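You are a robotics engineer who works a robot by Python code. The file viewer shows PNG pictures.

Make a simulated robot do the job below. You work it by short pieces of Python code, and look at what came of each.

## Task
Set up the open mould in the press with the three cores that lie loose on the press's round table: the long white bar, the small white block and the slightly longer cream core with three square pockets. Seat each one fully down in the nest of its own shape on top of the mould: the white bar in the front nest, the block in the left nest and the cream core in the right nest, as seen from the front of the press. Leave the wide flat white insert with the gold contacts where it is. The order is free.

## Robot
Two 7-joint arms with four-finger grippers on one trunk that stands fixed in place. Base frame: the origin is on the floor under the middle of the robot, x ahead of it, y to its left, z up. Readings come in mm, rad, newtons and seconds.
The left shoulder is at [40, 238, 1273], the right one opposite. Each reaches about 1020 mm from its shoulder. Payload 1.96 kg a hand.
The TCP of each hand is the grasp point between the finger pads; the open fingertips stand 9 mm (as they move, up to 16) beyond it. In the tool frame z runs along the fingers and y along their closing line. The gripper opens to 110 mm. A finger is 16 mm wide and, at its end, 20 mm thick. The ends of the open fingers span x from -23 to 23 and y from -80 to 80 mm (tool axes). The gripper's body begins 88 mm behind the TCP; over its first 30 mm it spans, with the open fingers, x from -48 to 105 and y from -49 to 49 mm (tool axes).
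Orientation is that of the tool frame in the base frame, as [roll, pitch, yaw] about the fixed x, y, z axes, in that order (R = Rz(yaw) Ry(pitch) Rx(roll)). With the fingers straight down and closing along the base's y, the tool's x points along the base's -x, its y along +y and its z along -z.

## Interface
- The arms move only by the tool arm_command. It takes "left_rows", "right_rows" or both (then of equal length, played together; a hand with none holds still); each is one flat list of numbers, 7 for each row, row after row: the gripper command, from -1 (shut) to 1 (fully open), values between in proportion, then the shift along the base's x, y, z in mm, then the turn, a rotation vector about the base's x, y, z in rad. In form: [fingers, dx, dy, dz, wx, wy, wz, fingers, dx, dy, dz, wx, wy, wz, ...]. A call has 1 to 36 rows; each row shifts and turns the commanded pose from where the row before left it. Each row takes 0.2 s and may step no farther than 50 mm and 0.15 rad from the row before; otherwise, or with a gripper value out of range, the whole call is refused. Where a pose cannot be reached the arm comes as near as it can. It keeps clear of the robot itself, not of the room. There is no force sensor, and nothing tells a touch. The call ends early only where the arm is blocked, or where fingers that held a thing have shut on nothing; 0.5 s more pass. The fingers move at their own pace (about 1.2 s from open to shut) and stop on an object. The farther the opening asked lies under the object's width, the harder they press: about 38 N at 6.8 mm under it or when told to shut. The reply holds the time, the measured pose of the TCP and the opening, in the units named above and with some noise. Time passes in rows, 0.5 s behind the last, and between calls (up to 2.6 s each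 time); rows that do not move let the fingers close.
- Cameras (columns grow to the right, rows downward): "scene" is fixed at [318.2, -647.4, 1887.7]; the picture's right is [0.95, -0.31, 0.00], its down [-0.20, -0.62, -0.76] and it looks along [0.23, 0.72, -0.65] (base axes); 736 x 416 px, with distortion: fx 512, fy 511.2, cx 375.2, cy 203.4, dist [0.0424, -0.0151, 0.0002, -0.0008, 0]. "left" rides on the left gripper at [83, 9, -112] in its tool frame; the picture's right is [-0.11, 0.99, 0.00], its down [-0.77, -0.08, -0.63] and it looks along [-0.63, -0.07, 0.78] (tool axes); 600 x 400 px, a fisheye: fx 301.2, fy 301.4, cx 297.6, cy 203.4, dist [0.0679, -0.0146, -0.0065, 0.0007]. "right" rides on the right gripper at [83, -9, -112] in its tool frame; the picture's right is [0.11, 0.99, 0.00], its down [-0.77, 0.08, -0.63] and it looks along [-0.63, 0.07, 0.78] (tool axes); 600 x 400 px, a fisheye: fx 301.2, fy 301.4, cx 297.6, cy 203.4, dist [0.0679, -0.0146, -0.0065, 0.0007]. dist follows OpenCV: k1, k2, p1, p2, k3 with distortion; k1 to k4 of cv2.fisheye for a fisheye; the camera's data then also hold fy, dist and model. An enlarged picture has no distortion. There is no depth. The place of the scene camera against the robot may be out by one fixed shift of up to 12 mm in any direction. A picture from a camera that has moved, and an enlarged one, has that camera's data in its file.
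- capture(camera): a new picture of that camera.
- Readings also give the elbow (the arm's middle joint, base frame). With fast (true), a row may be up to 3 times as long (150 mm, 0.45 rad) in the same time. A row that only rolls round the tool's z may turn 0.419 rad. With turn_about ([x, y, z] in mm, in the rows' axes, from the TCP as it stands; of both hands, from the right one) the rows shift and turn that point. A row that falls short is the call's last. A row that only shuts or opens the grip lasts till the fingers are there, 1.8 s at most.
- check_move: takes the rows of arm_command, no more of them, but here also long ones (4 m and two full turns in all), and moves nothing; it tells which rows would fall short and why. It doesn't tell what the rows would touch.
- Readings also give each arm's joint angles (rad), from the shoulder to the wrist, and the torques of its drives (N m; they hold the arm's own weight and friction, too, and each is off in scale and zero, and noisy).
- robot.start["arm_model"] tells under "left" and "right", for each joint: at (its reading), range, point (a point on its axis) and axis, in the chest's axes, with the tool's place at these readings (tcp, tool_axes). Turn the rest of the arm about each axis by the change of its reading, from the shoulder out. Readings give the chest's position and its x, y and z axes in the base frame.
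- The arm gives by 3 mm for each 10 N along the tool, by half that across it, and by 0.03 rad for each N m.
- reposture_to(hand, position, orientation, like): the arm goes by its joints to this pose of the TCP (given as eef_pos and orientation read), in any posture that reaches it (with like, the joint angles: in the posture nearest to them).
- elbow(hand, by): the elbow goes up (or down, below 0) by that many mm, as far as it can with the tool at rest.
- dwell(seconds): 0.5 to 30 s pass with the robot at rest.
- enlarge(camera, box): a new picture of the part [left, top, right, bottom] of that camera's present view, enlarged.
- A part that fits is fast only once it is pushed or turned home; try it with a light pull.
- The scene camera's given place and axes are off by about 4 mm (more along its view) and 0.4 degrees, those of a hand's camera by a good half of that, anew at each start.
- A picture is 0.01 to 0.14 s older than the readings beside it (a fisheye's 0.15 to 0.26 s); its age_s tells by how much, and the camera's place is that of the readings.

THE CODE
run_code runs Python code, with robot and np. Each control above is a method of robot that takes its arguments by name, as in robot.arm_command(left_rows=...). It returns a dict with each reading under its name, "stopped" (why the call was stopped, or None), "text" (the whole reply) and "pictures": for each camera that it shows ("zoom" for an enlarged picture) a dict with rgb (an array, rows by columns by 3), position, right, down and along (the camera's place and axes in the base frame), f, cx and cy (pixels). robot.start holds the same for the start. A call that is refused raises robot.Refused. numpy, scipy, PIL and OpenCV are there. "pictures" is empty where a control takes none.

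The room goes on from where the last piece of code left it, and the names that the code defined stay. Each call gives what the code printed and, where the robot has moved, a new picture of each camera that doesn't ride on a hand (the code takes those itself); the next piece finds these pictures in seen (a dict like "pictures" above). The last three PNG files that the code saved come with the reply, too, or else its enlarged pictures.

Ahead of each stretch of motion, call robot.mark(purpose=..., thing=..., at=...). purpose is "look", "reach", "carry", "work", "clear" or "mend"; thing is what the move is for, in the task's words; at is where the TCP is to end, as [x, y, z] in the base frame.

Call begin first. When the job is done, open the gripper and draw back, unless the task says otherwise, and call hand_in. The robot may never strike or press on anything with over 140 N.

Request:
begin()

```text
The code runs in /workdir/runs/start0.
time_s: 0.0
left_eef_pos: [41.5, 257.3, 278.2]
left_orientation: [3.102, 0.117, 2.816]
left_finger_gap: 109.8
left_joint angles: [-0.3, 0.08, -0.201, 0.62, 0.0, -0.22, 0.0]
left_joint torques: [-3.0, 1.76, 0.47, 3.22, 0.05, 0.06, 0.02]
left_elbow: [-60.9, 266.0, 842.2]
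right_eef_pos: [346.8, -117.0, 1436.9]
right_orientation: [3.14, 0.0, 3.14]
right_finger_gap: 110.3
right_joint angles: [2.314, 0.546, -1.347, 1.916, -1.604, 2.351, -2.44]
right_joint torques: [23.39, -2.79, 9.91, -2.8, 0.35, -0.27, 0.03]
right_elbow: [325.1, -440.1, 1543.3]
chest position: [0.3, 0.1, 1273.6]
chest axes: [[1.0, 0.0, 0.0], [0.0, 1.0, 0.0], [0.0, 0.0, 1.0]]
at 0 s; pictures: scene
```

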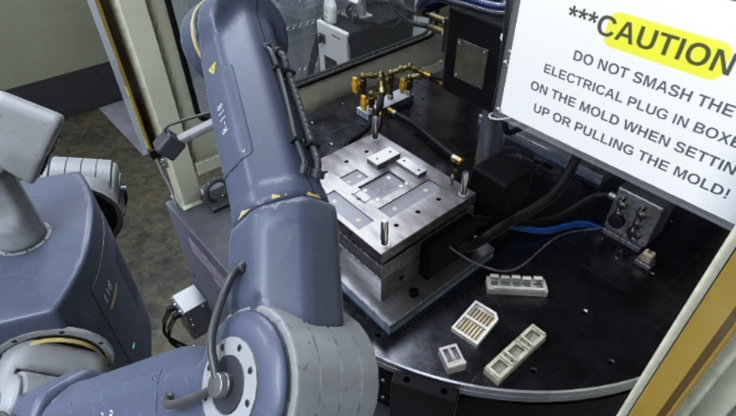

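```python
from PIL import Image
import cv2, json
print(robot.start.keys())
for k,v in robot.start['pictures'].items():
    print(k, {a:b for a,b in v.items() if a!='rgb'})
print(robot.start['arm_model'])
def save(p,name,s=1):
    im=Image.fromarray(p['rgb'].astype(np.uint8))
    if s!=1: im=im.resize((int(im.width*s),int(im.height*s)),Image.LANCZOS)
    im.save(name)
r=robot.capture(camera='right'); P0=r['pictures']['right']; save(P0,'r0.png',2)
print({a:b for a,b in P0.items() if a!='rgb'})
r=robot.enlarge(camera='scene',box=[420,255,570,400]); Z1=r['pictures']['zoom']; save(Z1,'z1.png')
print({a:b for a,b in Z1.items() if a!='rgb'},Z1['rgb'].shape)
r=robot.enlarge(camera='scene',box=[310,120,480,270]); Z2=r['pictures']['zoom']; save(Z2,'z2.png')
print({a:b for a,b in Z2.items() if a!='rgb'},Z2['rgb'].shape)
```

```text
dict_keys(['stopped', 'text', 'time_s', 'left_eef_pos', 'left_orientation', 'left_finger_gap', 'left_joint angles', 'left_joint torques', 'left_elbow', 'right_eef_pos', 'right_orientation', 'right_finger_gap', 'right_joint angles', 'right_joint torques', 'right_elbow', 'chest position', 'chest axes', 'pictures', 'arm_model'])
scene {'position': array([ 318.2, -647.4, 1887.7]), 'right': array([ 0.9514, -0.308 ,  0.    ]), 'down': array([-0.1996, -0.6167, -0.7615]), 'along': array([ 0.2345,  0.7245, -0.6482]), 'f': 512.0, 'cx': 375.2, 'cy': 203.4, 'fy': 511.2, 'dist': array([ 0.0424, -0.0151,  0.0002, -0.0008,  0.    ]), 'model': 'radial', 'age_s': 0.121}
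right {'position': array([ 264.9, -125.3, 1549.5]), 'right': array([-0.1045,  0.9945,  0.0039]), 'down': array([0.7732, 0.0787, 0.6292]), 'along': array([ 0.6254,  0.0688, -0.7773]), 'f': 301.2, 'cx': 297.6, 'cy': 203.4, 'fy': 301.4, 'dist': array([ 0.0679, -0.0146, -0.0065,  0.0007]), 'model': 'fisheye', 'age_s': 0.207}
left {'position': array([-48.7, 291.6, 380.1]), 'right': array([0.4139, 0.9088, 0.0521]), 'down': array([ 0.6229, -0.3246,  0.7118]), 'along': array([ 0.6638, -0.2621, -0.7005]), 'f': 301.2, 'cx': 297.6, 'cy': 203.4, 'fy': 301.4, 'dist': array([ 0.0679, -0.0146, -0.0065,  0.0007]), 'model': 'fisheye', 'age_s': 0.23}
{'left': {'at': [-0.30002, 0.07994, -0.20001, 0.62012, 0.0, -0.22009, 0.0], 'range': [[-1.15192, 2.96706], [-0.40143, 2.56563], [-2.56563, 2.56563], [0.03491, 2.51327], [-2.86234, 2.86234], [-2.86234, 2.86234], [-3.00197, 3.00197]], 'point': [[40.0, 161.1, 0.0], [40.0, 238.3, 0.0], [0.9, 248.9, -126.4], [-59.5, 267.1, -431.5], [-57.1, 268.5, -546.2], [13.3, 256.8, -768.6], [20.1, 256.8, -823.2]], 'axis': [[0.0, -1.0, 0.0], [0.9553, 0.0, -0.2955], [0.2946, -0.0799, 0.9523], [-0.2129, -0.9769, -0.0161], [-0.3016, 0.05, 0.9521], [-0.3353, -0.8209, 0.4623], [-0.1227, -0.0003, 0.9924]], 'slides': [False, False, False, False, False, False, False], 'tcp': [41.3, 256.9, -994.8], 'tool_axes': [[-0.9407, 0.3187, -0.1162], [0.3163, 0.9478, 0.0394], [0.1227, 0.0003, -0.9924]]}, 'right': {'at': [2.31483, 0.54629, -1.34774, 1.91672, -1.60343, 2.35043, -2.44014], 'range': [[-1.15192, 2.96706], [-0.40143, 2.56563], [-2.56563, 2.56563], [0.03491, 2.51327], [-2.86234, 2.86234], [-2.86234, 2.86234], [-3.00197, 3.00197]], 'point': [[40.0, -161.1, 0.0], [40.0, -238.3, 0.0], [123.5, -307.3, 76.8], [325.6, -440.6, 272.8], [347.3, -341.9, 327.2], [346.5, -117.7, 392.5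], [346.4, -117.5, 337.5]], 'axis': [[0.0, -1.0, 0.0], [0.6772, 0.0, -0.7358], [0.6287, -0.5195, 0.5787], [-0.745, -0.189, 0.6397], [-0.0035, 0.9601, 0.2796], [-0.5579, 0.6639, -0.4979], [-0.0008, 0.0028, -1.0]], 'slides': [False, False, False, False, False, False, False], 'tcp': [346.3, -117.0, 164.7], 'tool_axes': [[-1.0, 0.0019, 0.0008], [0.0019, 1.0, 0.0028], [-0.0008, 0.0028, -1.0]]}}
{'position': array([ 264.9, -125.3, 1549.5]), 'right': array([-0.1045,  0.9945,  0.0039]), 'down': array([0.7732, 0.0787, 0.6292]), 'along': array([ 0.6254,  0.0688, -0.7773]), 'f': 301.2, 'cx': 297.6, 'cy': 203.4, 'fy': 301.4, 'dist': array([ 0.0679, -0.0146, -0.0065,  0.0007]), 'model': 'fisheye', 'age_s': 0.207}
{'position': array([ 318.2, -647.4, 1887.7]), 'right': array([ 0.9514, -0.308 ,  0.    ]), 'down': array([-0.1996, -0.6167, -0.7615]), 'along': array([ 0.2345,  0.7245, -0.6482]), 'f': 1476.3, 'cx': 24.1, 'cy': -148.3, 'age_s': 0.121} (416, 736, 3)
{'position': array([ 318.2, -647.4, 1887.7]), 'right': array([ 0.9514, -0.308 ,  0.    ]), 'down': array([-0.1996, -0.6167, -0.7615]), 'along': array([ 0.2345,  0.7245, -0.6482]), 'f': 1419.2, 'cx': 313.1, 'cy': 231.3, 'age_s': 0.121} (416, 736, 3)
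at 0 s; pictures: r0.png, z1.png, z2.png
```

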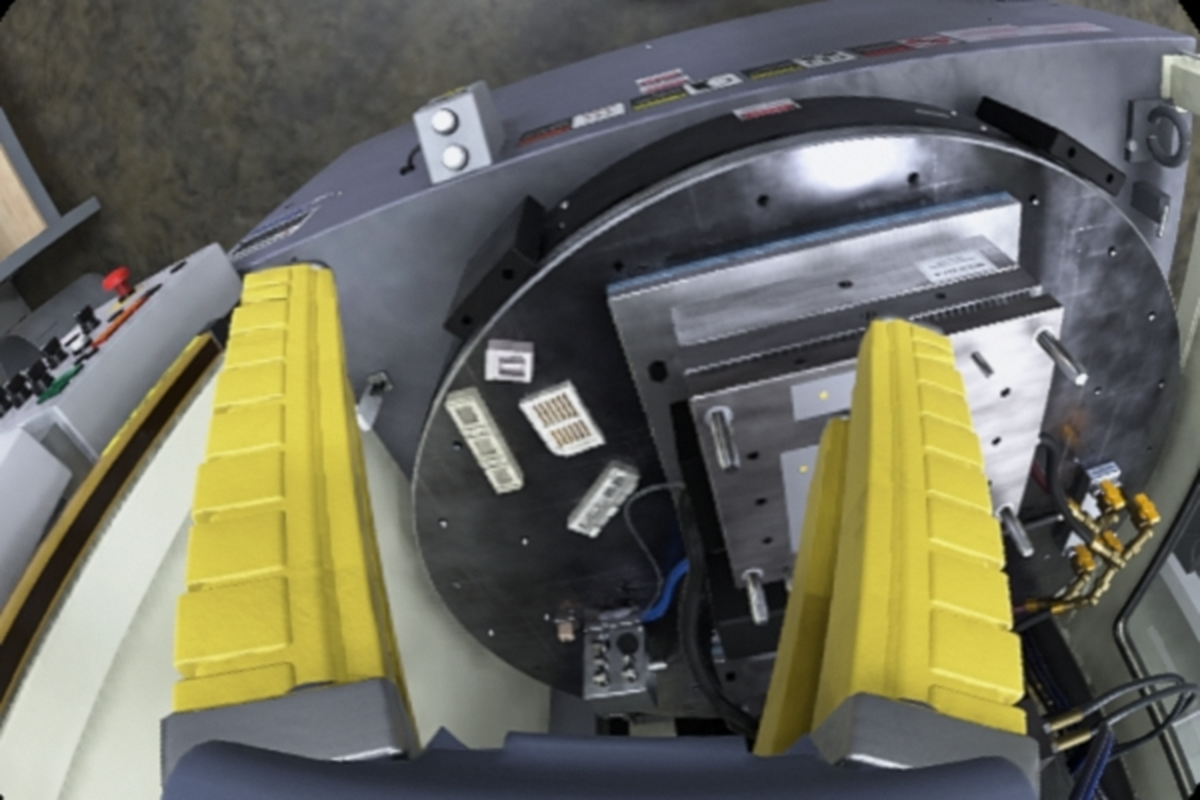

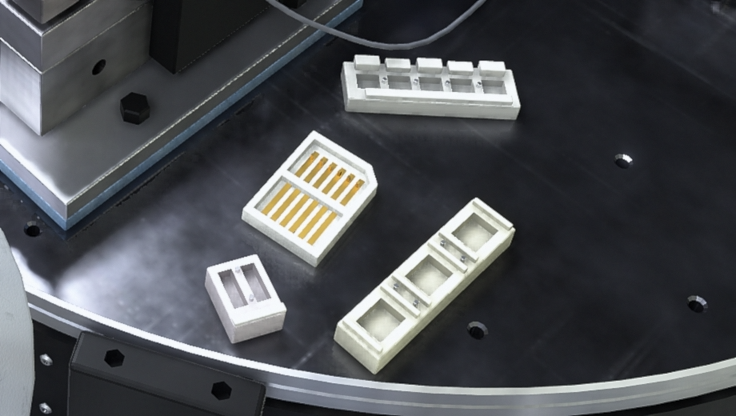

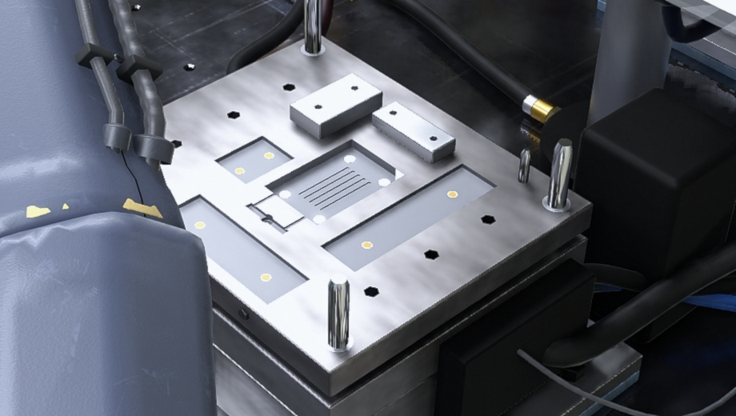

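```python
def zoom(cam,box,name=None,s=1):
    r=robot.enlarge(camera=cam,box=box); z=r['pictures']['zoom']
    if name: save(z,name,s)
    return z
Zbar=zoom('scene',[475,260,560,308],'zbar.png',2)
Zblk=zoom('scene',[415,334,500,382],'zblk.png',2)
Zcr=zoom('scene',[455,320,578,390],'zcr.png',2)
for z in (Zbar,Zblk,Zcr): print({a:b for a,b in z.items() if a in('f','cx','cy')})
```

```text
{'f': 4431.4, 'cx': -858.9, 'cy': -488.3}
{'f': 4454.1, 'cx': -345.0, 'cy': -1132.6}
{'f': 3051.1, 'cx': -468.7, 'cy': -690.8}
at 0 s; pictures: zbar.png, zblk.png, zcr.png
```

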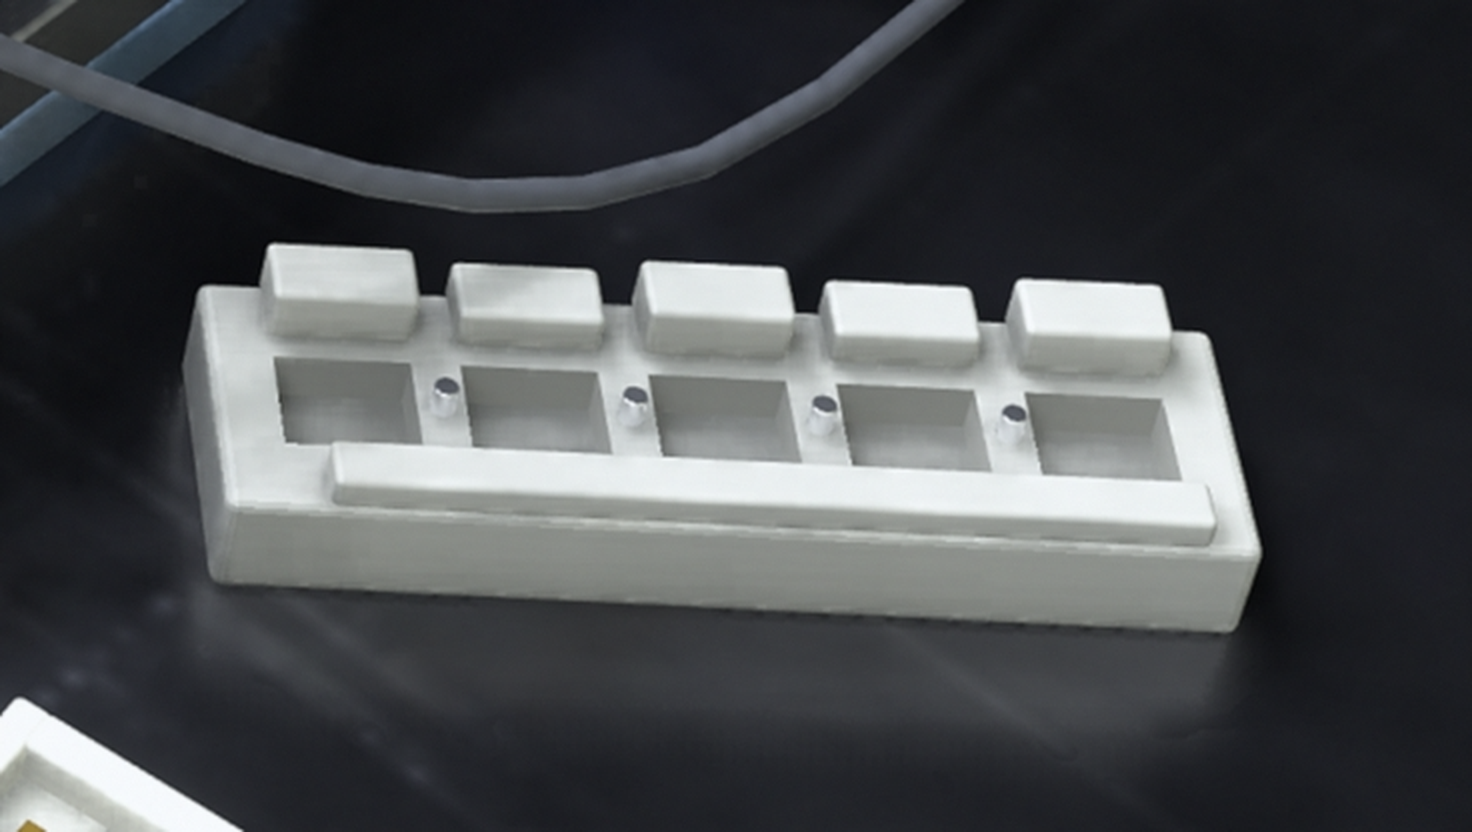

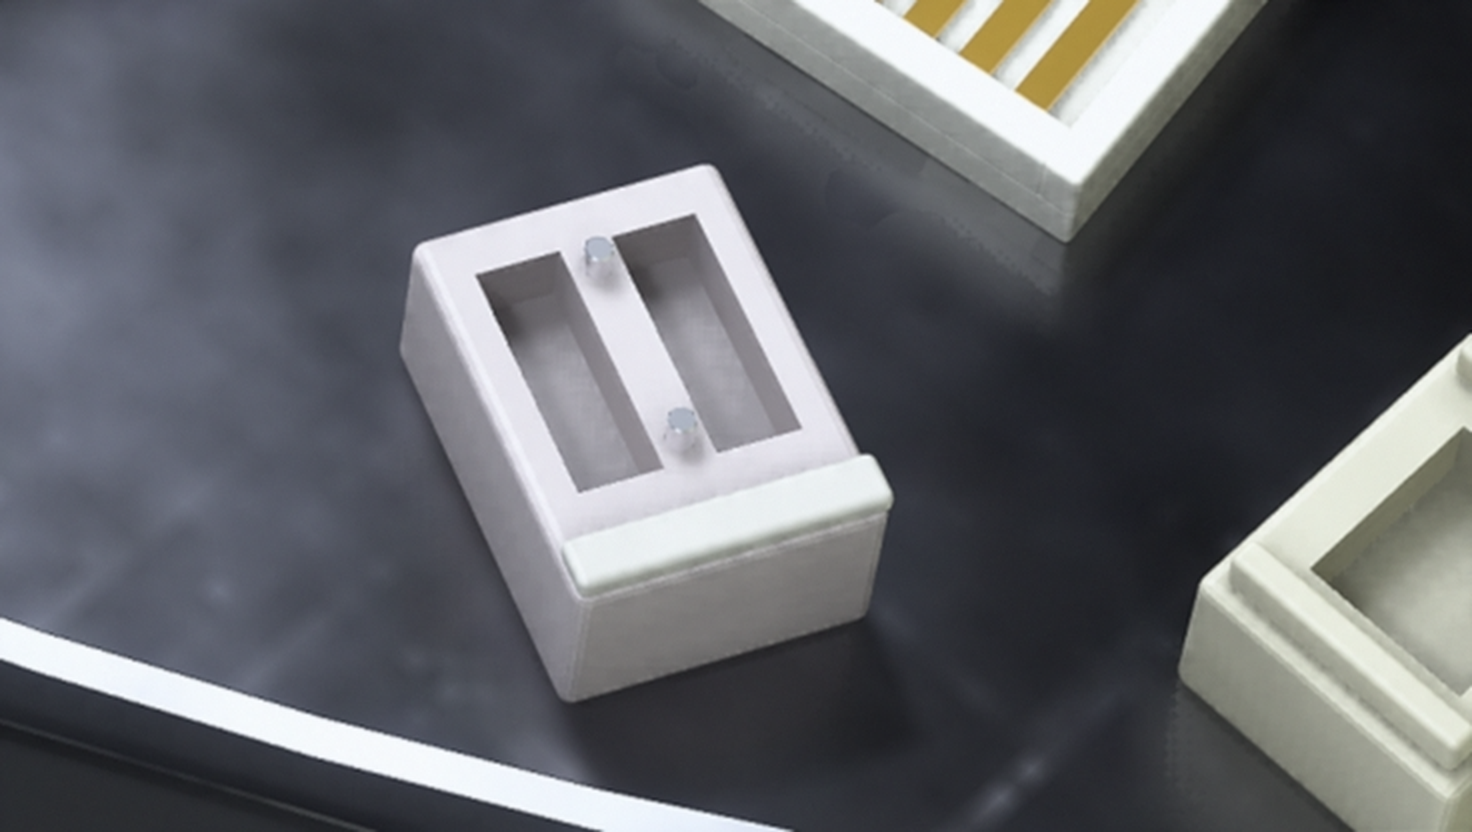

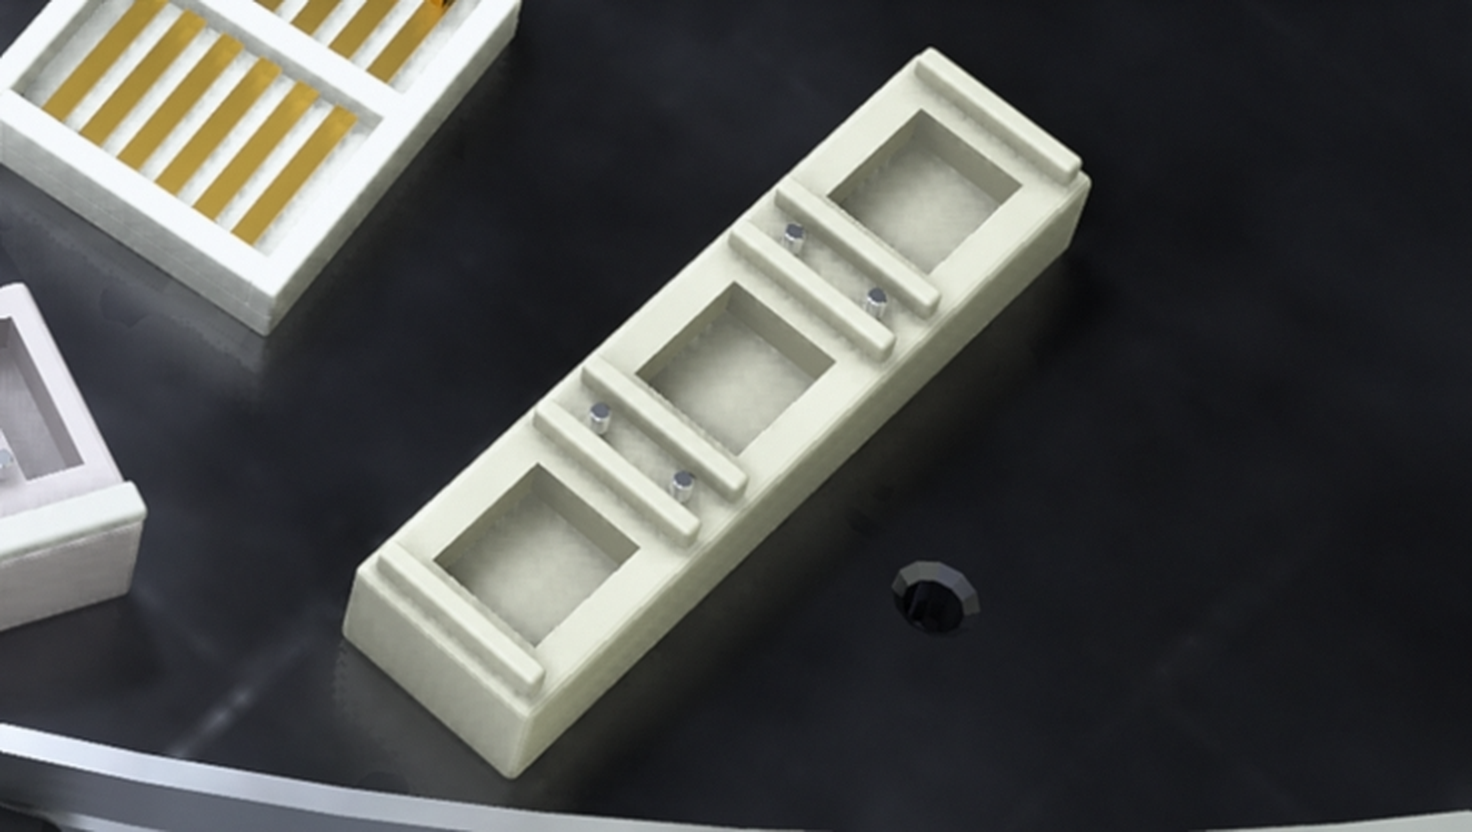

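```python
Zn1=zoom('scene',[320,160,420,216],'zn1.png',2)
Zn2=zoom('scene',[360,170,460,226],'zn2.png',2)
Zn3=zoom('scene',[310,185,410,241],'zn3.png',2)
```

```text
at 0 s; pictures: zn1.png, zn2.png, zn3.png
```

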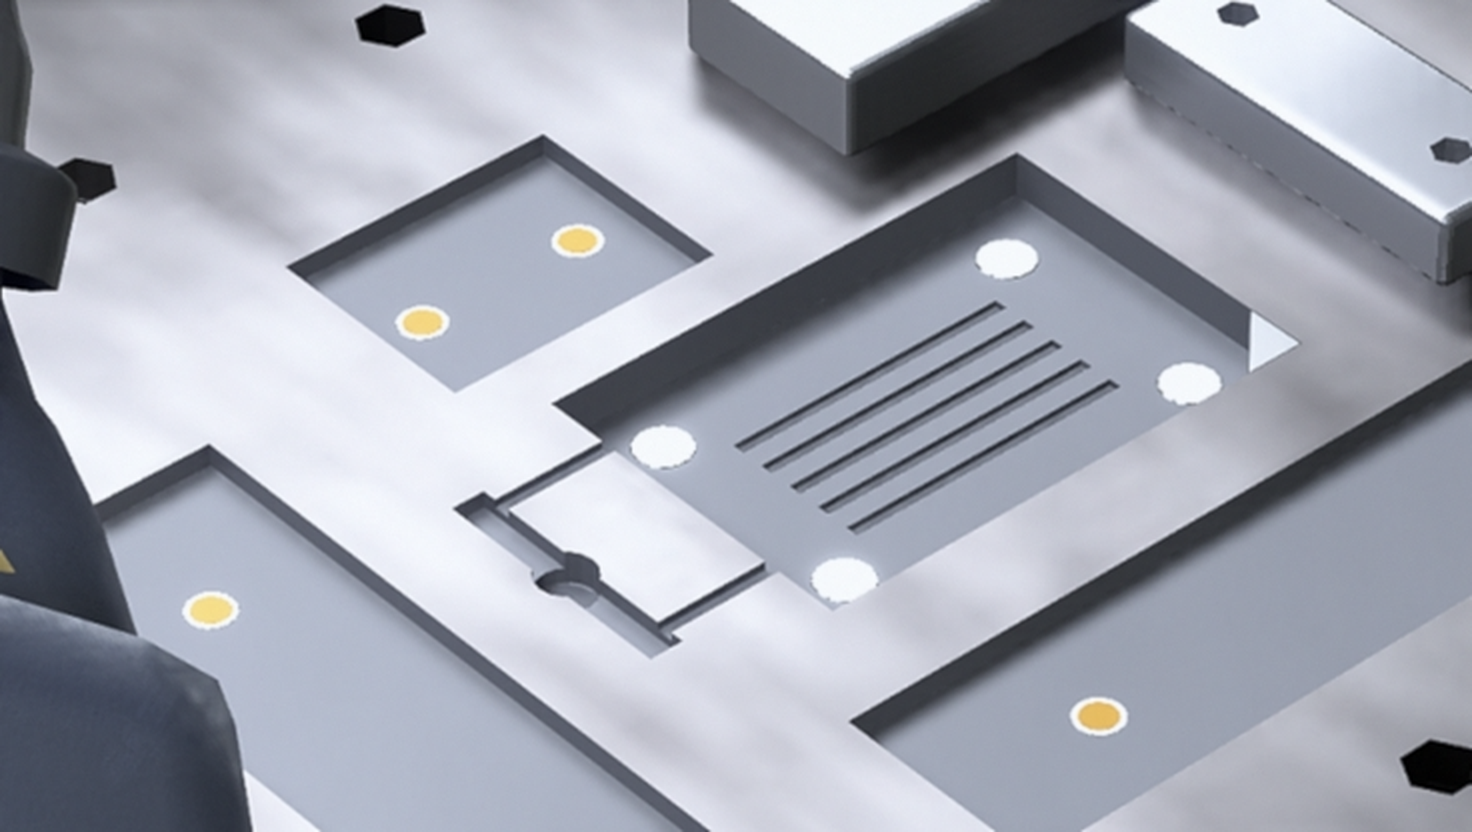

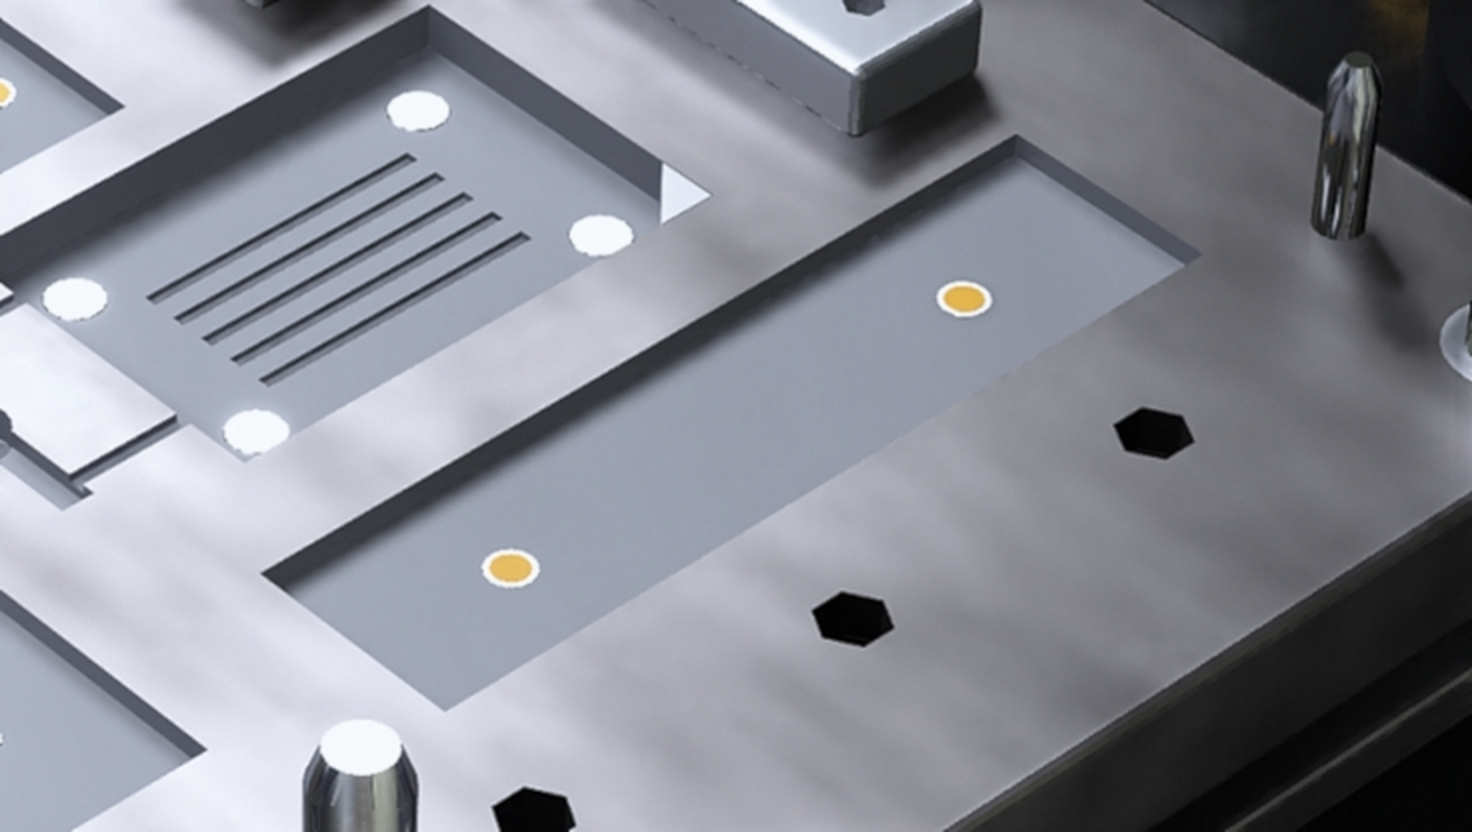

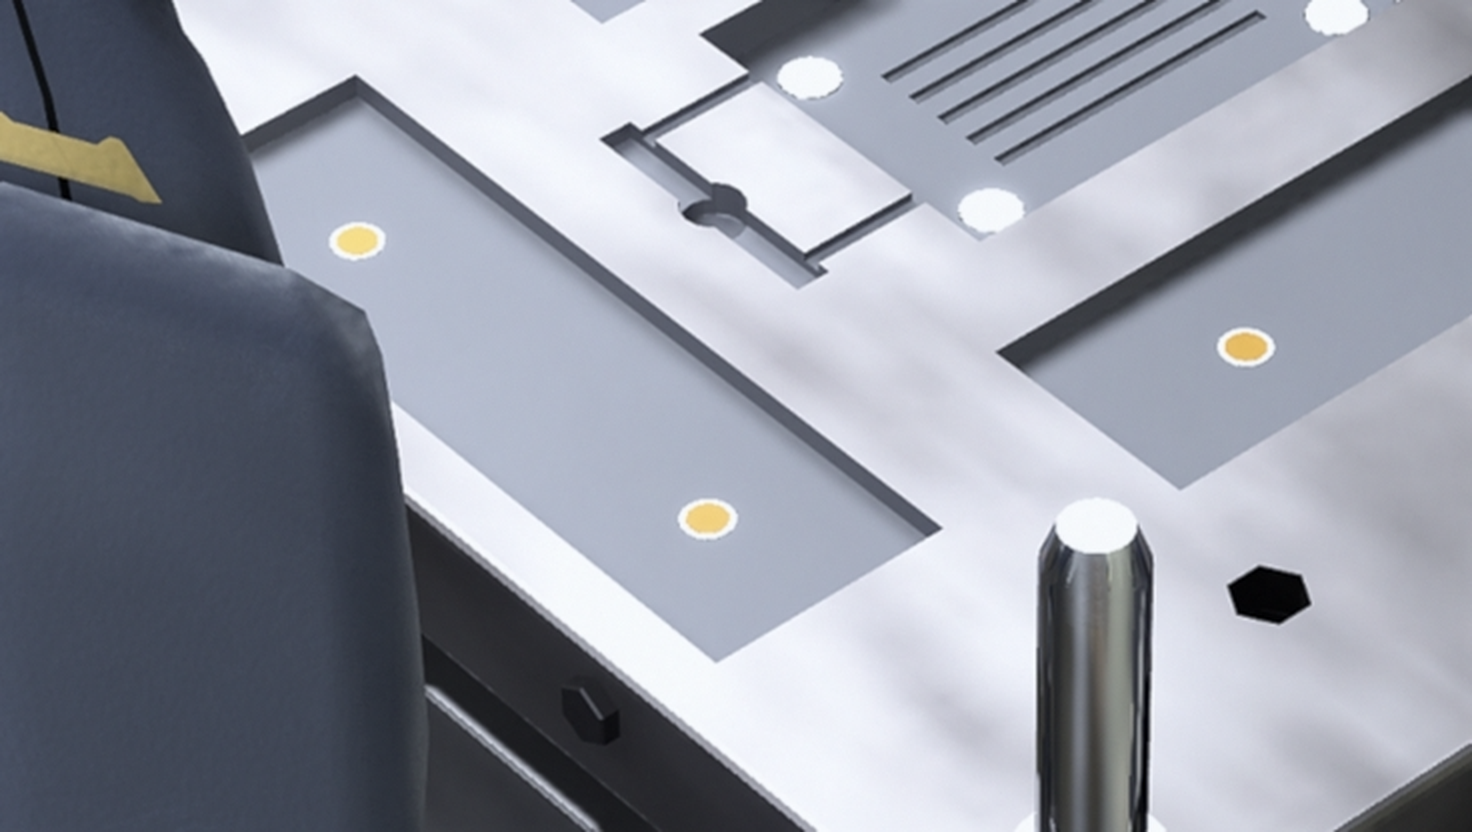

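```python
H1=zoom('right',[210,160,330,275],'h1.png',2)
H2=zoom('right',[330,140,560,320],'h2.png',2)
for z in (H1,H2): print({a:b for a,b in z.items() if a!='rgb'}, z['rgb'].shape)
S0=robot.capture(camera='scene')['pictures']['scene']; save(S0,'s0.png',2)
```

```text
{'position': array([ 264.9, -125.3, 1549.5]), 'right': array([-0.1045,  0.9945,  0.0039]), 'down': array([0.7732, 0.0787, 0.6292]), 'along': array([ 0.6254,  0.0688, -0.7773]), 'f': 1456.6, 'cx': 440.4, 'cy': 227.9, 'age_s': 0.207} (600, 600, 3)
{'position': array([ 264.9, -125.3, 1549.5]), 'right': array([-0.1045,  0.9945,  0.0039]), 'down': array([0.7732, 0.0787, 0.6292]), 'along': array([ 0.6254,  0.0688, -0.7773]), 'f': 557.2, 'cx': -60.4, 'cy': 229.4, 'age_s': 0.207} (600, 600, 3)
at 0 s; pictures: h1.png, h2.png, s0.png
```

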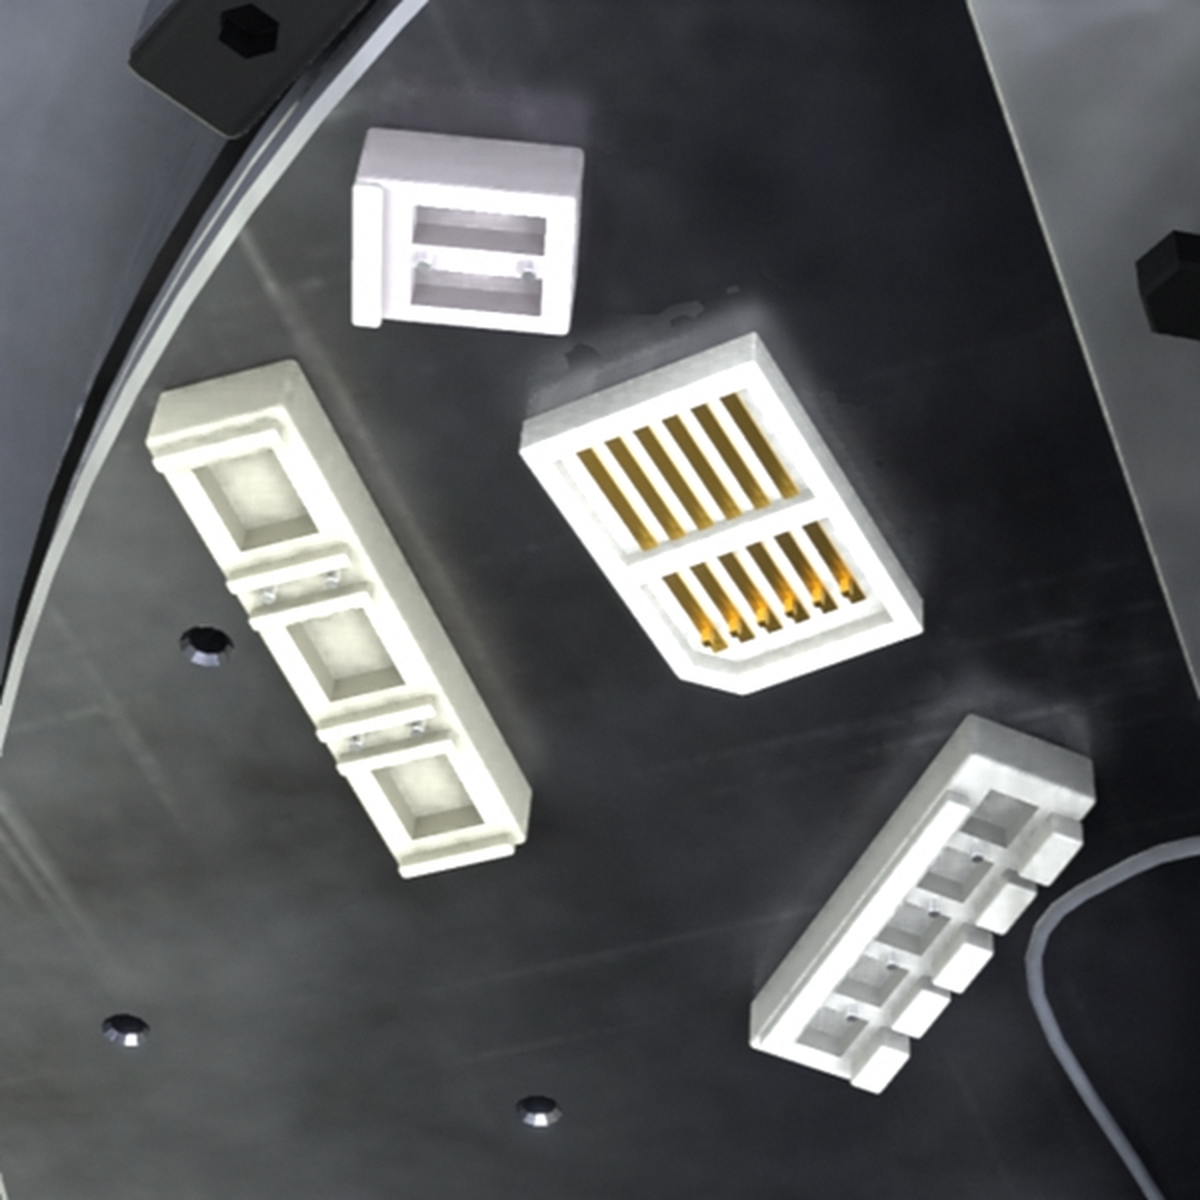

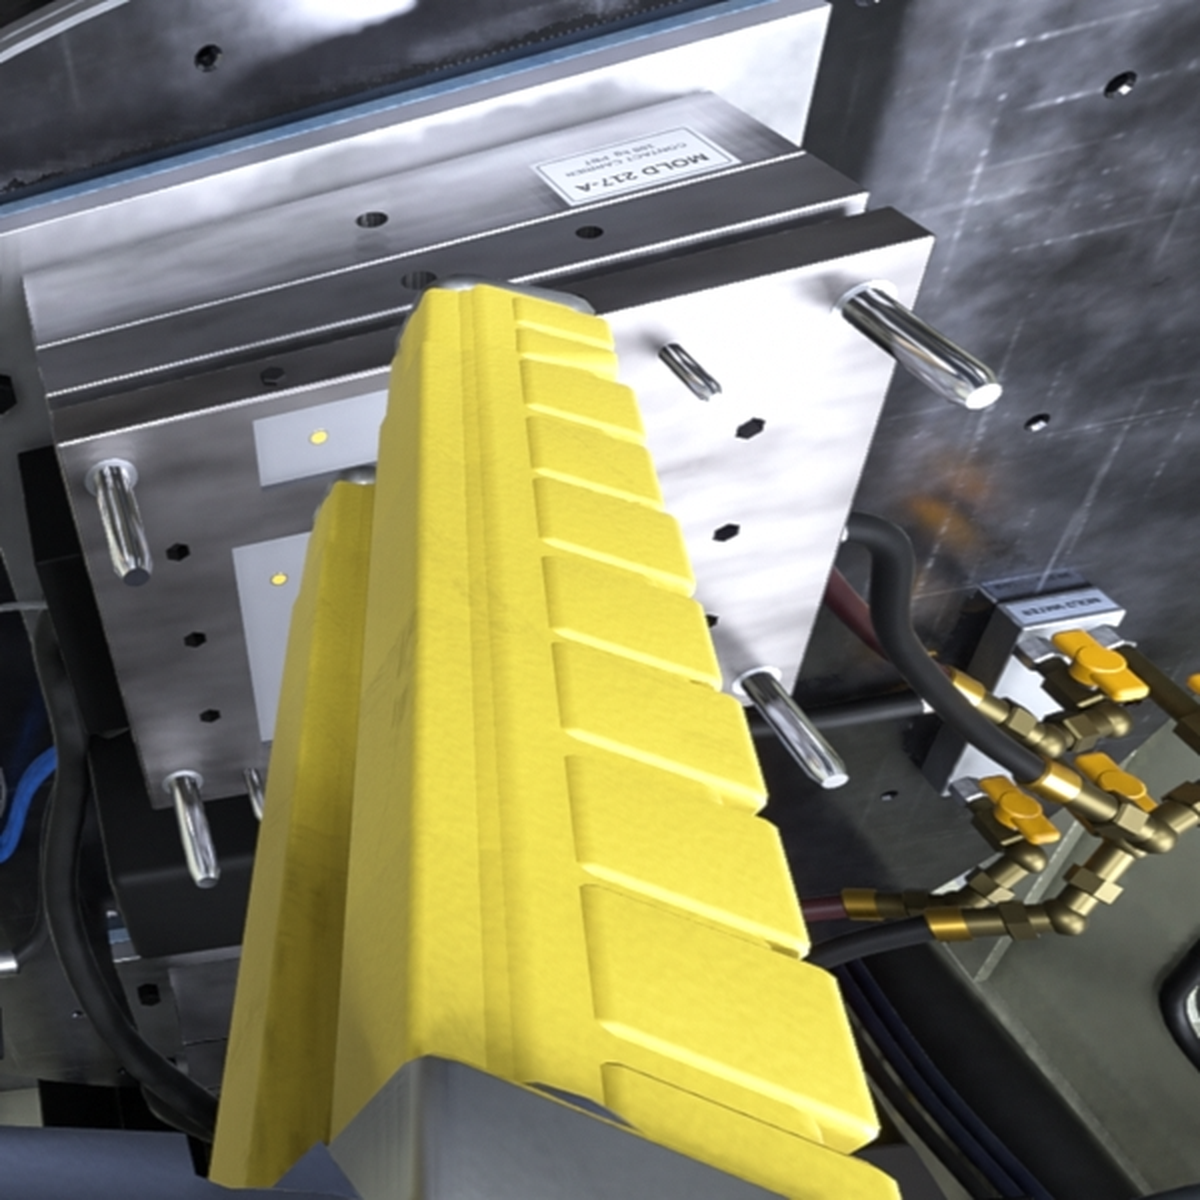

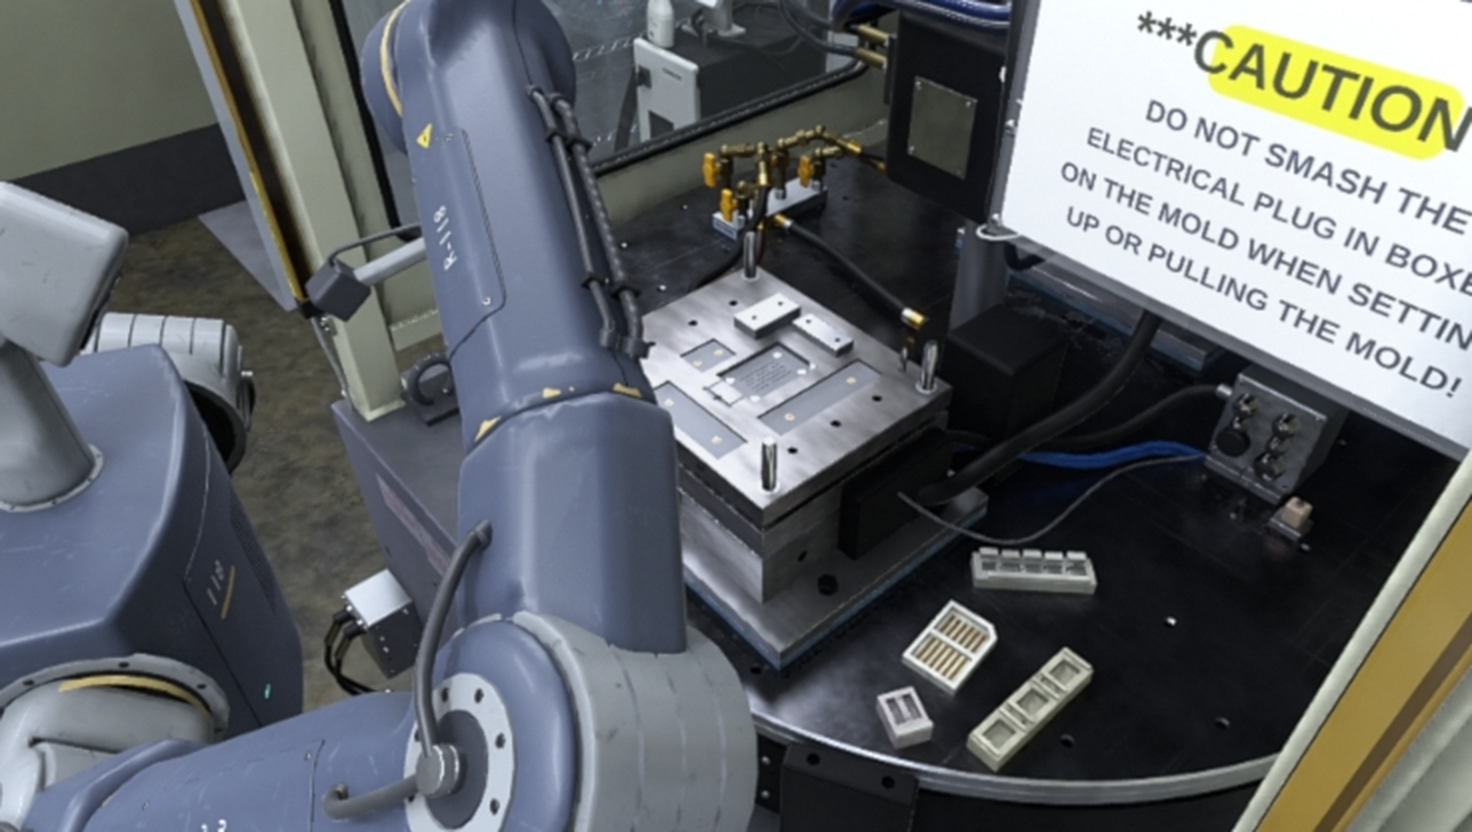

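```python
from scipy.spatial.transform import Rotation as Rot
from scipy.optimize import least_squares
np.set_printoptions(precision=2,suppress=True,linewidth=160)
def Rc(p): return np.stack([p['right'],p['down'],p['along']],1).astype(float)
def ray(p,uv,s=1):
    u=(uv[0]+0.5)/s-0.5; v=(uv[1]+0.5)/s-0.5
    m=p.get('model')
    K=np.array([[p['f'],0,p['cx']],[0,p.get('fy',p['f']),p['cy']],[0,0,1.]])
    if m=='fisheye':
        xy=cv2.fisheye.undistortPoints(np.array([[[u,v]]],float),K,np.array(p['dist'],float))[0,0]
    elif m=='radial':
        xy=cv2.undistortPoints(np.array([[[u,v]]],float),K,np.array(p['dist'],float))[0,0]
    else: xy=np.array([(u-p['cx'])/p['f'],(v-p['cy'])/p['f']])
    d=Rc(p)@np.array([xy[0],xy[1],1.]); return np.array(p['position'],float),d/np.linalg.norm(d)
def proj(p,X,s=1):
    X=np.atleast_2d(np.array(X,float)); c=(X-p['position'])@np.linalg.inv(Rc(p)).T
    m=p.get('model')
    K=np.array([[p['f'],0,p['cx']],[0,p.get('fy',p['f']),p['cy']],[0,0,1.]])
    if m=='fisheye': uv=cv2.fisheye.projectPoints(c[None],np.zeros(3),np.zeros(3),K,np.array(p['dist'],float))[0][0]
    elif m=='radial': uv=cv2.projectPoints(c,np.zeros(3),np.zeros(3),K,np.array(p['dist'],float))[0][:,0]
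    else: uv=c[:,:2]/c[:,2:]*p['f']+[p['cx'],p['cy']]
    return (uv+0.5)*s-0.5
def onz(p,uv,z,s=1):
    o,d=ray(p,uv,s); return o+d*(z-o[2])/d[2]
def tri(*obs):
    A=np.zeros((3,3));b=np.zeros(3);rs=[ray(*o) for o in obs]
    for o,d in rs:
        M=np.eye(3)-np.outer(d,d);A+=M;b+=M@o
    X=np.linalg.solve(A,b)
    return X,[round(float(np.linalg.norm(np.cross(X-o,d))),2) for o,d in rs]
for a,b in zip([(446,386),(635,394),(824,403),(1013,412)],[(976,858),(934,912),(892,967),(851,1018)]):
    print('barpin',*tri((Zbar,a,2),(H1,b,2)))
for a,b in zip([(535,647),(433,560),(538,463),(640,547),(930,273),(828,196),(920,109),(1022,185),(935,597)],[(192,468),(272,447),(318,532),(242,551),(371,770),(443,752),(484,822),(414,839),(207,646)]):
    print('cream',*tri((Zcr,a,2),(H1,b,2)))
for a,b in zip([(475,274),(580,492),(801,429),(695,213)],[(546,208),(415,205),(411,305),(541,315)]):
    print('blk',*tri((Zblk,a,2),(H1,b,2)))
print('front dot',*tri((Zn3,(707,519),2),(H2,(318,437),2)))
print('right dot',*tri((Zn3,(1245,346),2),(H2,(278,579),2)))
print('front c1',*tri((Zn3,(716,662),2),(H2,(252,420),2)))
print('front c2',*tri((Zn3,(942,528),2),(H2,(261,486),2)))
print('right c',*tri((Zn3,(1179,490),2),(H2,(233,547),2)))
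print('hex',*tri((Zn3,(1269,594),2),(H2,(177,551),2)))
print('hex',*tri((Zn2,(852,618),2),(H2,(194,639),2)))
print('hex',*tri((Zn2,(1154,433),2),(H2,(209,716),2)))
print('pin top',*tri((Zn3,(1096,525),2),(H2,(137,577),2)))
```

```text
barpin [ 792.79  -43.4  1051.62] [1.94, 1.94]
barpin [ 814.66  -51.24 1050.72] [2.11, 2.11]
barpin [ 836.1   -59.68 1050.87] [1.98, 1.98]
barpin [ 857.44  -68.12 1050.7 ] [2.11, 2.11]
cream [ 688.37 -232.69 1047.45] [0.57, 0.57]
cream [ 680.3  -214.76 1047.85] [0.66, 0.66]
cream [ 703.6  -204.93 1048.55] [0.74, 0.74]
cream [ 712.03 -222.41 1047.4 ] [0.7, 0.7]
cream [ 780.26 -193.28 1047.7 ] [1.36, 1.36]
cream [ 771.68 -175.82 1048.51] [1.48, 1.48]
cream [ 794.9  -165.52 1048.52] [1.46, 1.46]
cream [ 803.75 -182.87 1047.31] [1.27, 1.27]
cream [ 760.25 -235.36 1028.93] [0.9, 0.9]
blk [ 609.23 -156.28 1050.6 ] [1.22, 1.22]
blk [ 610.14 -183.53 1050.42] [0.14, 0.14]
blk [ 635.49 -184.17 1050.93] [0.23, 0.23]
blk [ 635.49 -156.61 1051.31] [0.62, 0.62]
front dot [ 516.41   77.45 1203.37] [1.71, 1.71]
right dot [ 597.71   89.84 1201.21] [2.47, 2.47]
front c1 [ 508.71   47.21 1206.44] [1.65, 1.65]
front c2 [ 544.94   64.33 1203.33] [3.09, 3.09]
right c [ 578.43   62.52 1203.51] [2.22, 2.22]
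hex [ 582.87   39.02 1203.86] [2.21, 2.21]
hex [ 637.79   62.79 1203.4 ] [2.66, 2.66]
hex [ 693.16   86.76 1202.73] [2.9, 2.9]
pin top [ 545.18    1.06 1260.28] [1.75, 1.75]
at 0 s; pictures: none, as the robot has not moved
```

```python
def rect(name,p,pts,z,s=2):
    C=np.array([onz(p,q,z,s) for q in pts]); n=len(C)
    print(name,'centre',C.mean(0)); 
    for i in range(n):
        e=C[(i+1)%n]-C[i]; print('   ',C[i],'len %.1f ang %.1f'%(np.linalg.norm(e),np.degrees(np.arctan2(e[1],e[0]))))
    return C
zt=1205
NL=rect('left',Zn1,[(286,267),(455,392),(714,254),(543,134)],zt)
NR=rect('right',Zn2,[(261,573),(445,711),(1202,254),(1016,134)],zt)
NF=rect('front',Zn3,[(716,662),(942,528),(356,74)],zt)
print('depth',onz(Zn2,(1016,134),zt,2),[onz(Zn2,(1016,153),zt-d,2) for d in (3,4,5)])
CB=rect('bar',Zbar,[(228,505),(1262,553),(1210,332),(199,285)],1047)
rect('bar bottom',Zbar,[(213,583),(1237,633)],1028)
CK=rect('blk',Zblk,[(413,246),(583,603),(890,513),(712,162)],1051)
rect('blk bottom',Zblk,[(399,352),(567,704),(866,615)],1028)
CC=rect('cream',Zcr,[(356,569),(530,716),(1093,181),(926,55)],1048)
rect('cream bottom',Zcr,[(341,634),(512,781),(1070,244)],1028)
print('mould corners',[onz(Z2,q,zt) for q in [(333,372),(592,203),(316,34)]])
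print('pins',[onz(Z2,q,zt) for q in [(339,346),(557,206),(524,179),(313,50)]])
print([onz(H2,q,zt,2) for q in [(112,477),(185,782),(870,303),(757,683),(672,353)]])
```

```text
left centre [ 548.06  213.62 1205.  ]
    [ 517.38  221.85 1205.  ] len 39.6 ang -66.7
    [ 533.1   185.45 1205.  ] len 49.8 ang 23.5
    [ 578.77  205.31 1205.  ] len 39.8 ang 113.3
    [ 563.    241.86 1205.  ] len 49.8 ang -156.3
right centre [ 640.95  110.94 1205.  ]
    [ 564.96   98.43 1205.  ] len 37.7 ang -66.9
    [ 579.76   63.75 1205.  ] len 149.6 ang 23.5
    [ 716.92  123.44 1205.  ] len 37.7 ang 113.0
    [ 702.17  158.15 1205.  ] len 149.6 ang -156.5
front centre [ 517.75  100.59 1205.  ]
    [ 510.39   50.57 1205.  ] len 39.6 ang 23.5
    [ 546.75   66.34 1205.  ] len 128.9 ang 113.1
    [ 496.1   184.86 1205.  ] len 135.1 ang -83.9
depth [ 702.17  158.15 1205.  ] [array([ 702.09,  157.43, 1202.  ]), array([ 702.65,  158.6 , 1201.  ]), array([ 703.21,  159.77, 1200.  ])]
bar centre [ 827.37  -53.23 1047.  ]
    [ 762.66  -46.97 1047.  ] len 124.8 ang -21.4
    [ 878.84  -92.49 1047.  ] len 35.4 ang 67.9
    [ 892.17  -59.65 1047.  ] len 125.1 ang 158.5
    [ 775.81  -13.83 1047.  ] len 35.6 ang -111.6
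bar bottom centre [ 823.35  -67.05 1028.  ]
    [ 765.11  -44.05 1028.  ] len 125.2 ang -21.5
    [ 881.6   -90.05 1028.  ] len 125.2 ang 158.5
blk centre [ 622.8  -173.28 1051.  ]
    [ 605.23 -150.35 1051.  ] len 45.6 ang -90.4
    [ 604.94 -195.98 1051.  ] len 35.4 ang -0.4
    [ 640.31 -196.2  1051.  ] len 45.6 ang 89.5
    [ 640.71 -150.6  1051.  ] len 35.5 ang 179.6
blk bottom centre [ 617.91 -179.07 1028.  ]
    [ 606.24 -148.75 1028.  ] len 45.4 ang -90.0
    [ 606.21 -194.15 1028.  ] len 35.1 ang -0.3
    [ 641.28 -194.31 1028.  ] len 57.5 ang 127.6
cream centre [ 742.63 -198.7  1048.  ]
    [ 668.84 -212.12 1048.  ] len 33.4 ang -66.1
    [ 682.37 -242.71 1048.  ] len 145.6 ang 23.3
    [ 816.05 -185.12 1048.  ] len 32.9 ang 112.9
    [ 803.27 -154.85 1048.  ] len 146.1 ang -156.9
cream bottom centre [ 723.44 -212.36 1028.  ]
    [ 669.69 -211.32 1028.  ] len 33.5 ang -66.4
    [ 683.13 -242.03 1028.  ] len 146.5 ang 23.5
    [ 817.5  -183.74 1028.  ] len 150.4 ang -169.4
mould corners [array([ 533.33,  -25.69, 1205.  ]), array([ 777.04,   81.95, 1205.  ]), array([ 650.77,  371.74, 1205.  ])]
pins [array([ 544.95,   -3.86, 1205.  ]), array([ 750.18,   86.87, 1205.  ]), array([ 740.1 ,  124.82, 1205.  ]), array([ 640.31,  348.05, 1205.  ])]
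[array([ 541.71,   -0.64, 1205.  ]), array([ 740.83,   85.82, 1205.  ]), array([ 434.37,  250.94, 1205.  ]), array([ 636.21,  335.95, 1205.  ]), array([ 461.95,  191.87, 1205.  ])]
at 0 s; pictures: none, as the robot has not moved
```

```python
AM=robot.start['arm_model']['right']; CH=np.array(robot.start['chest position'])
q0=np.array(AM['at']); PT=np.array(AM['point']); AX=np.array(AM['axis']); AX/=np.linalg.norm(AX,axis=1)[:,None]; RG=np.array(AM['range'])
T0=np.array(AM['tool_axes']).T
def fk(q):
    R=np.eye(3);t=np.zeros(3);pts=[]
    for i in range(7):
        pts.append(R@PT[i]+t+CH)
        Ri=Rot.from_rotvec(AX[i]*(q[i]-q0[i])).as_matrix()
        t=t+R@(PT[i]-Ri@PT[i]);R=R@Ri
    return R@np.array(AM['tcp'])+t+CH,R@T0,np.array(pts)
def Rtool(head,tilt=0):
    # head: direction (deg) of -tool x; tilt>0: the fingers lean toward that direction
    return (Rot.from_euler('z',head,degrees=True)*Rot.from_euler('y',-tilt,degrees=True)*Rot.from_euler('xyz',[np.pi,0,np.pi])).as_matrix()
def ik(p,R,qs,w=0.5):
    def f(q):
        a,b,_=fk(q); return np.r_[a-p,300*Rot.from_matrix(b@R.T).as_rotvec(),w*(q-qs)]
    s=least_squares(f,np.clip(qs,RG[:,0]+1e-3,RG[:,1]-1e-3),bounds=(RG[:,0],RG[:,1]))
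    return s.x,np.linalg.norm(s.fun[:6])
cur_p=np.array(robot.start['right_eef_pos']);cur_R=Rot.from_euler('xyz',robot.start['right_orientation']).as_matrix()
def chk(poses,p=None,R=None):
    p=cur_p if p is None else p;R=cur_R if R is None else R;rows=[]
    for (a,b) in poses:
        a=np.array(a,float);rows+=[0.,*(a-p),*Rot.from_matrix(b@R.T).as_rotvec()];p,R=a,b
    r=robot.check_move(right_rows=[float(x) for x in rows]);return r
for nm,poses in dict(cream=[([743,-199,1150],Rtool(23.4)),([743,-199,1050],Rtool(23.4)),([720,-150,1310],Rtool(23.4)),([641,111,1310],Rtool(23.4)),([641,111,1222],Rtool(23.4))],
   blk90=[([623,-173,1150],Rtool(90)),([623,-173,1050],Rtool(90)),([623,-120,1310],Rtool(70)),([548,214,1310],Rtool(23.4)),([548,214,1222],Rtool(23.4))],
   blk0=[([623,-173,1150],Rtool(0)),([623,-173,1050],Rtool(0))],
   bar=[([780,-80,1150],Rtool(-21.5,8)),([815,-48,1050],Rtool(-21.5,8)),([760,-60,1310],Rtool(-21.5,8)),([503,118,1310],Rtool(-66.5,8)),([503,118,1222],Rtool(-66.5,8))]).items():
    r=chk(poses);print(nm,r['text'])
print(r.keys())
```

```text
cream right hand would fall short: row 1, 2, 3, 4, 5 (row 1: joint 7 at its end (1 is at the shoulder); short by 175.0 mm and 0.157 rad; another posture of the arm reaches the last pose)
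blk90 right hand would fall short: row 1, 2, 3, 4 (row 1: joint 7 at its end (1 is at the shoulder); short by 266.0 mm and 1.047 rad; another posture of the arm reaches the last pose)
blk0 every row is in reach
bar every row is in reach
dict_keys(['stopped', 'text', 'every row is in reach', 'pictures'])
at 0 s; pictures: scene
```

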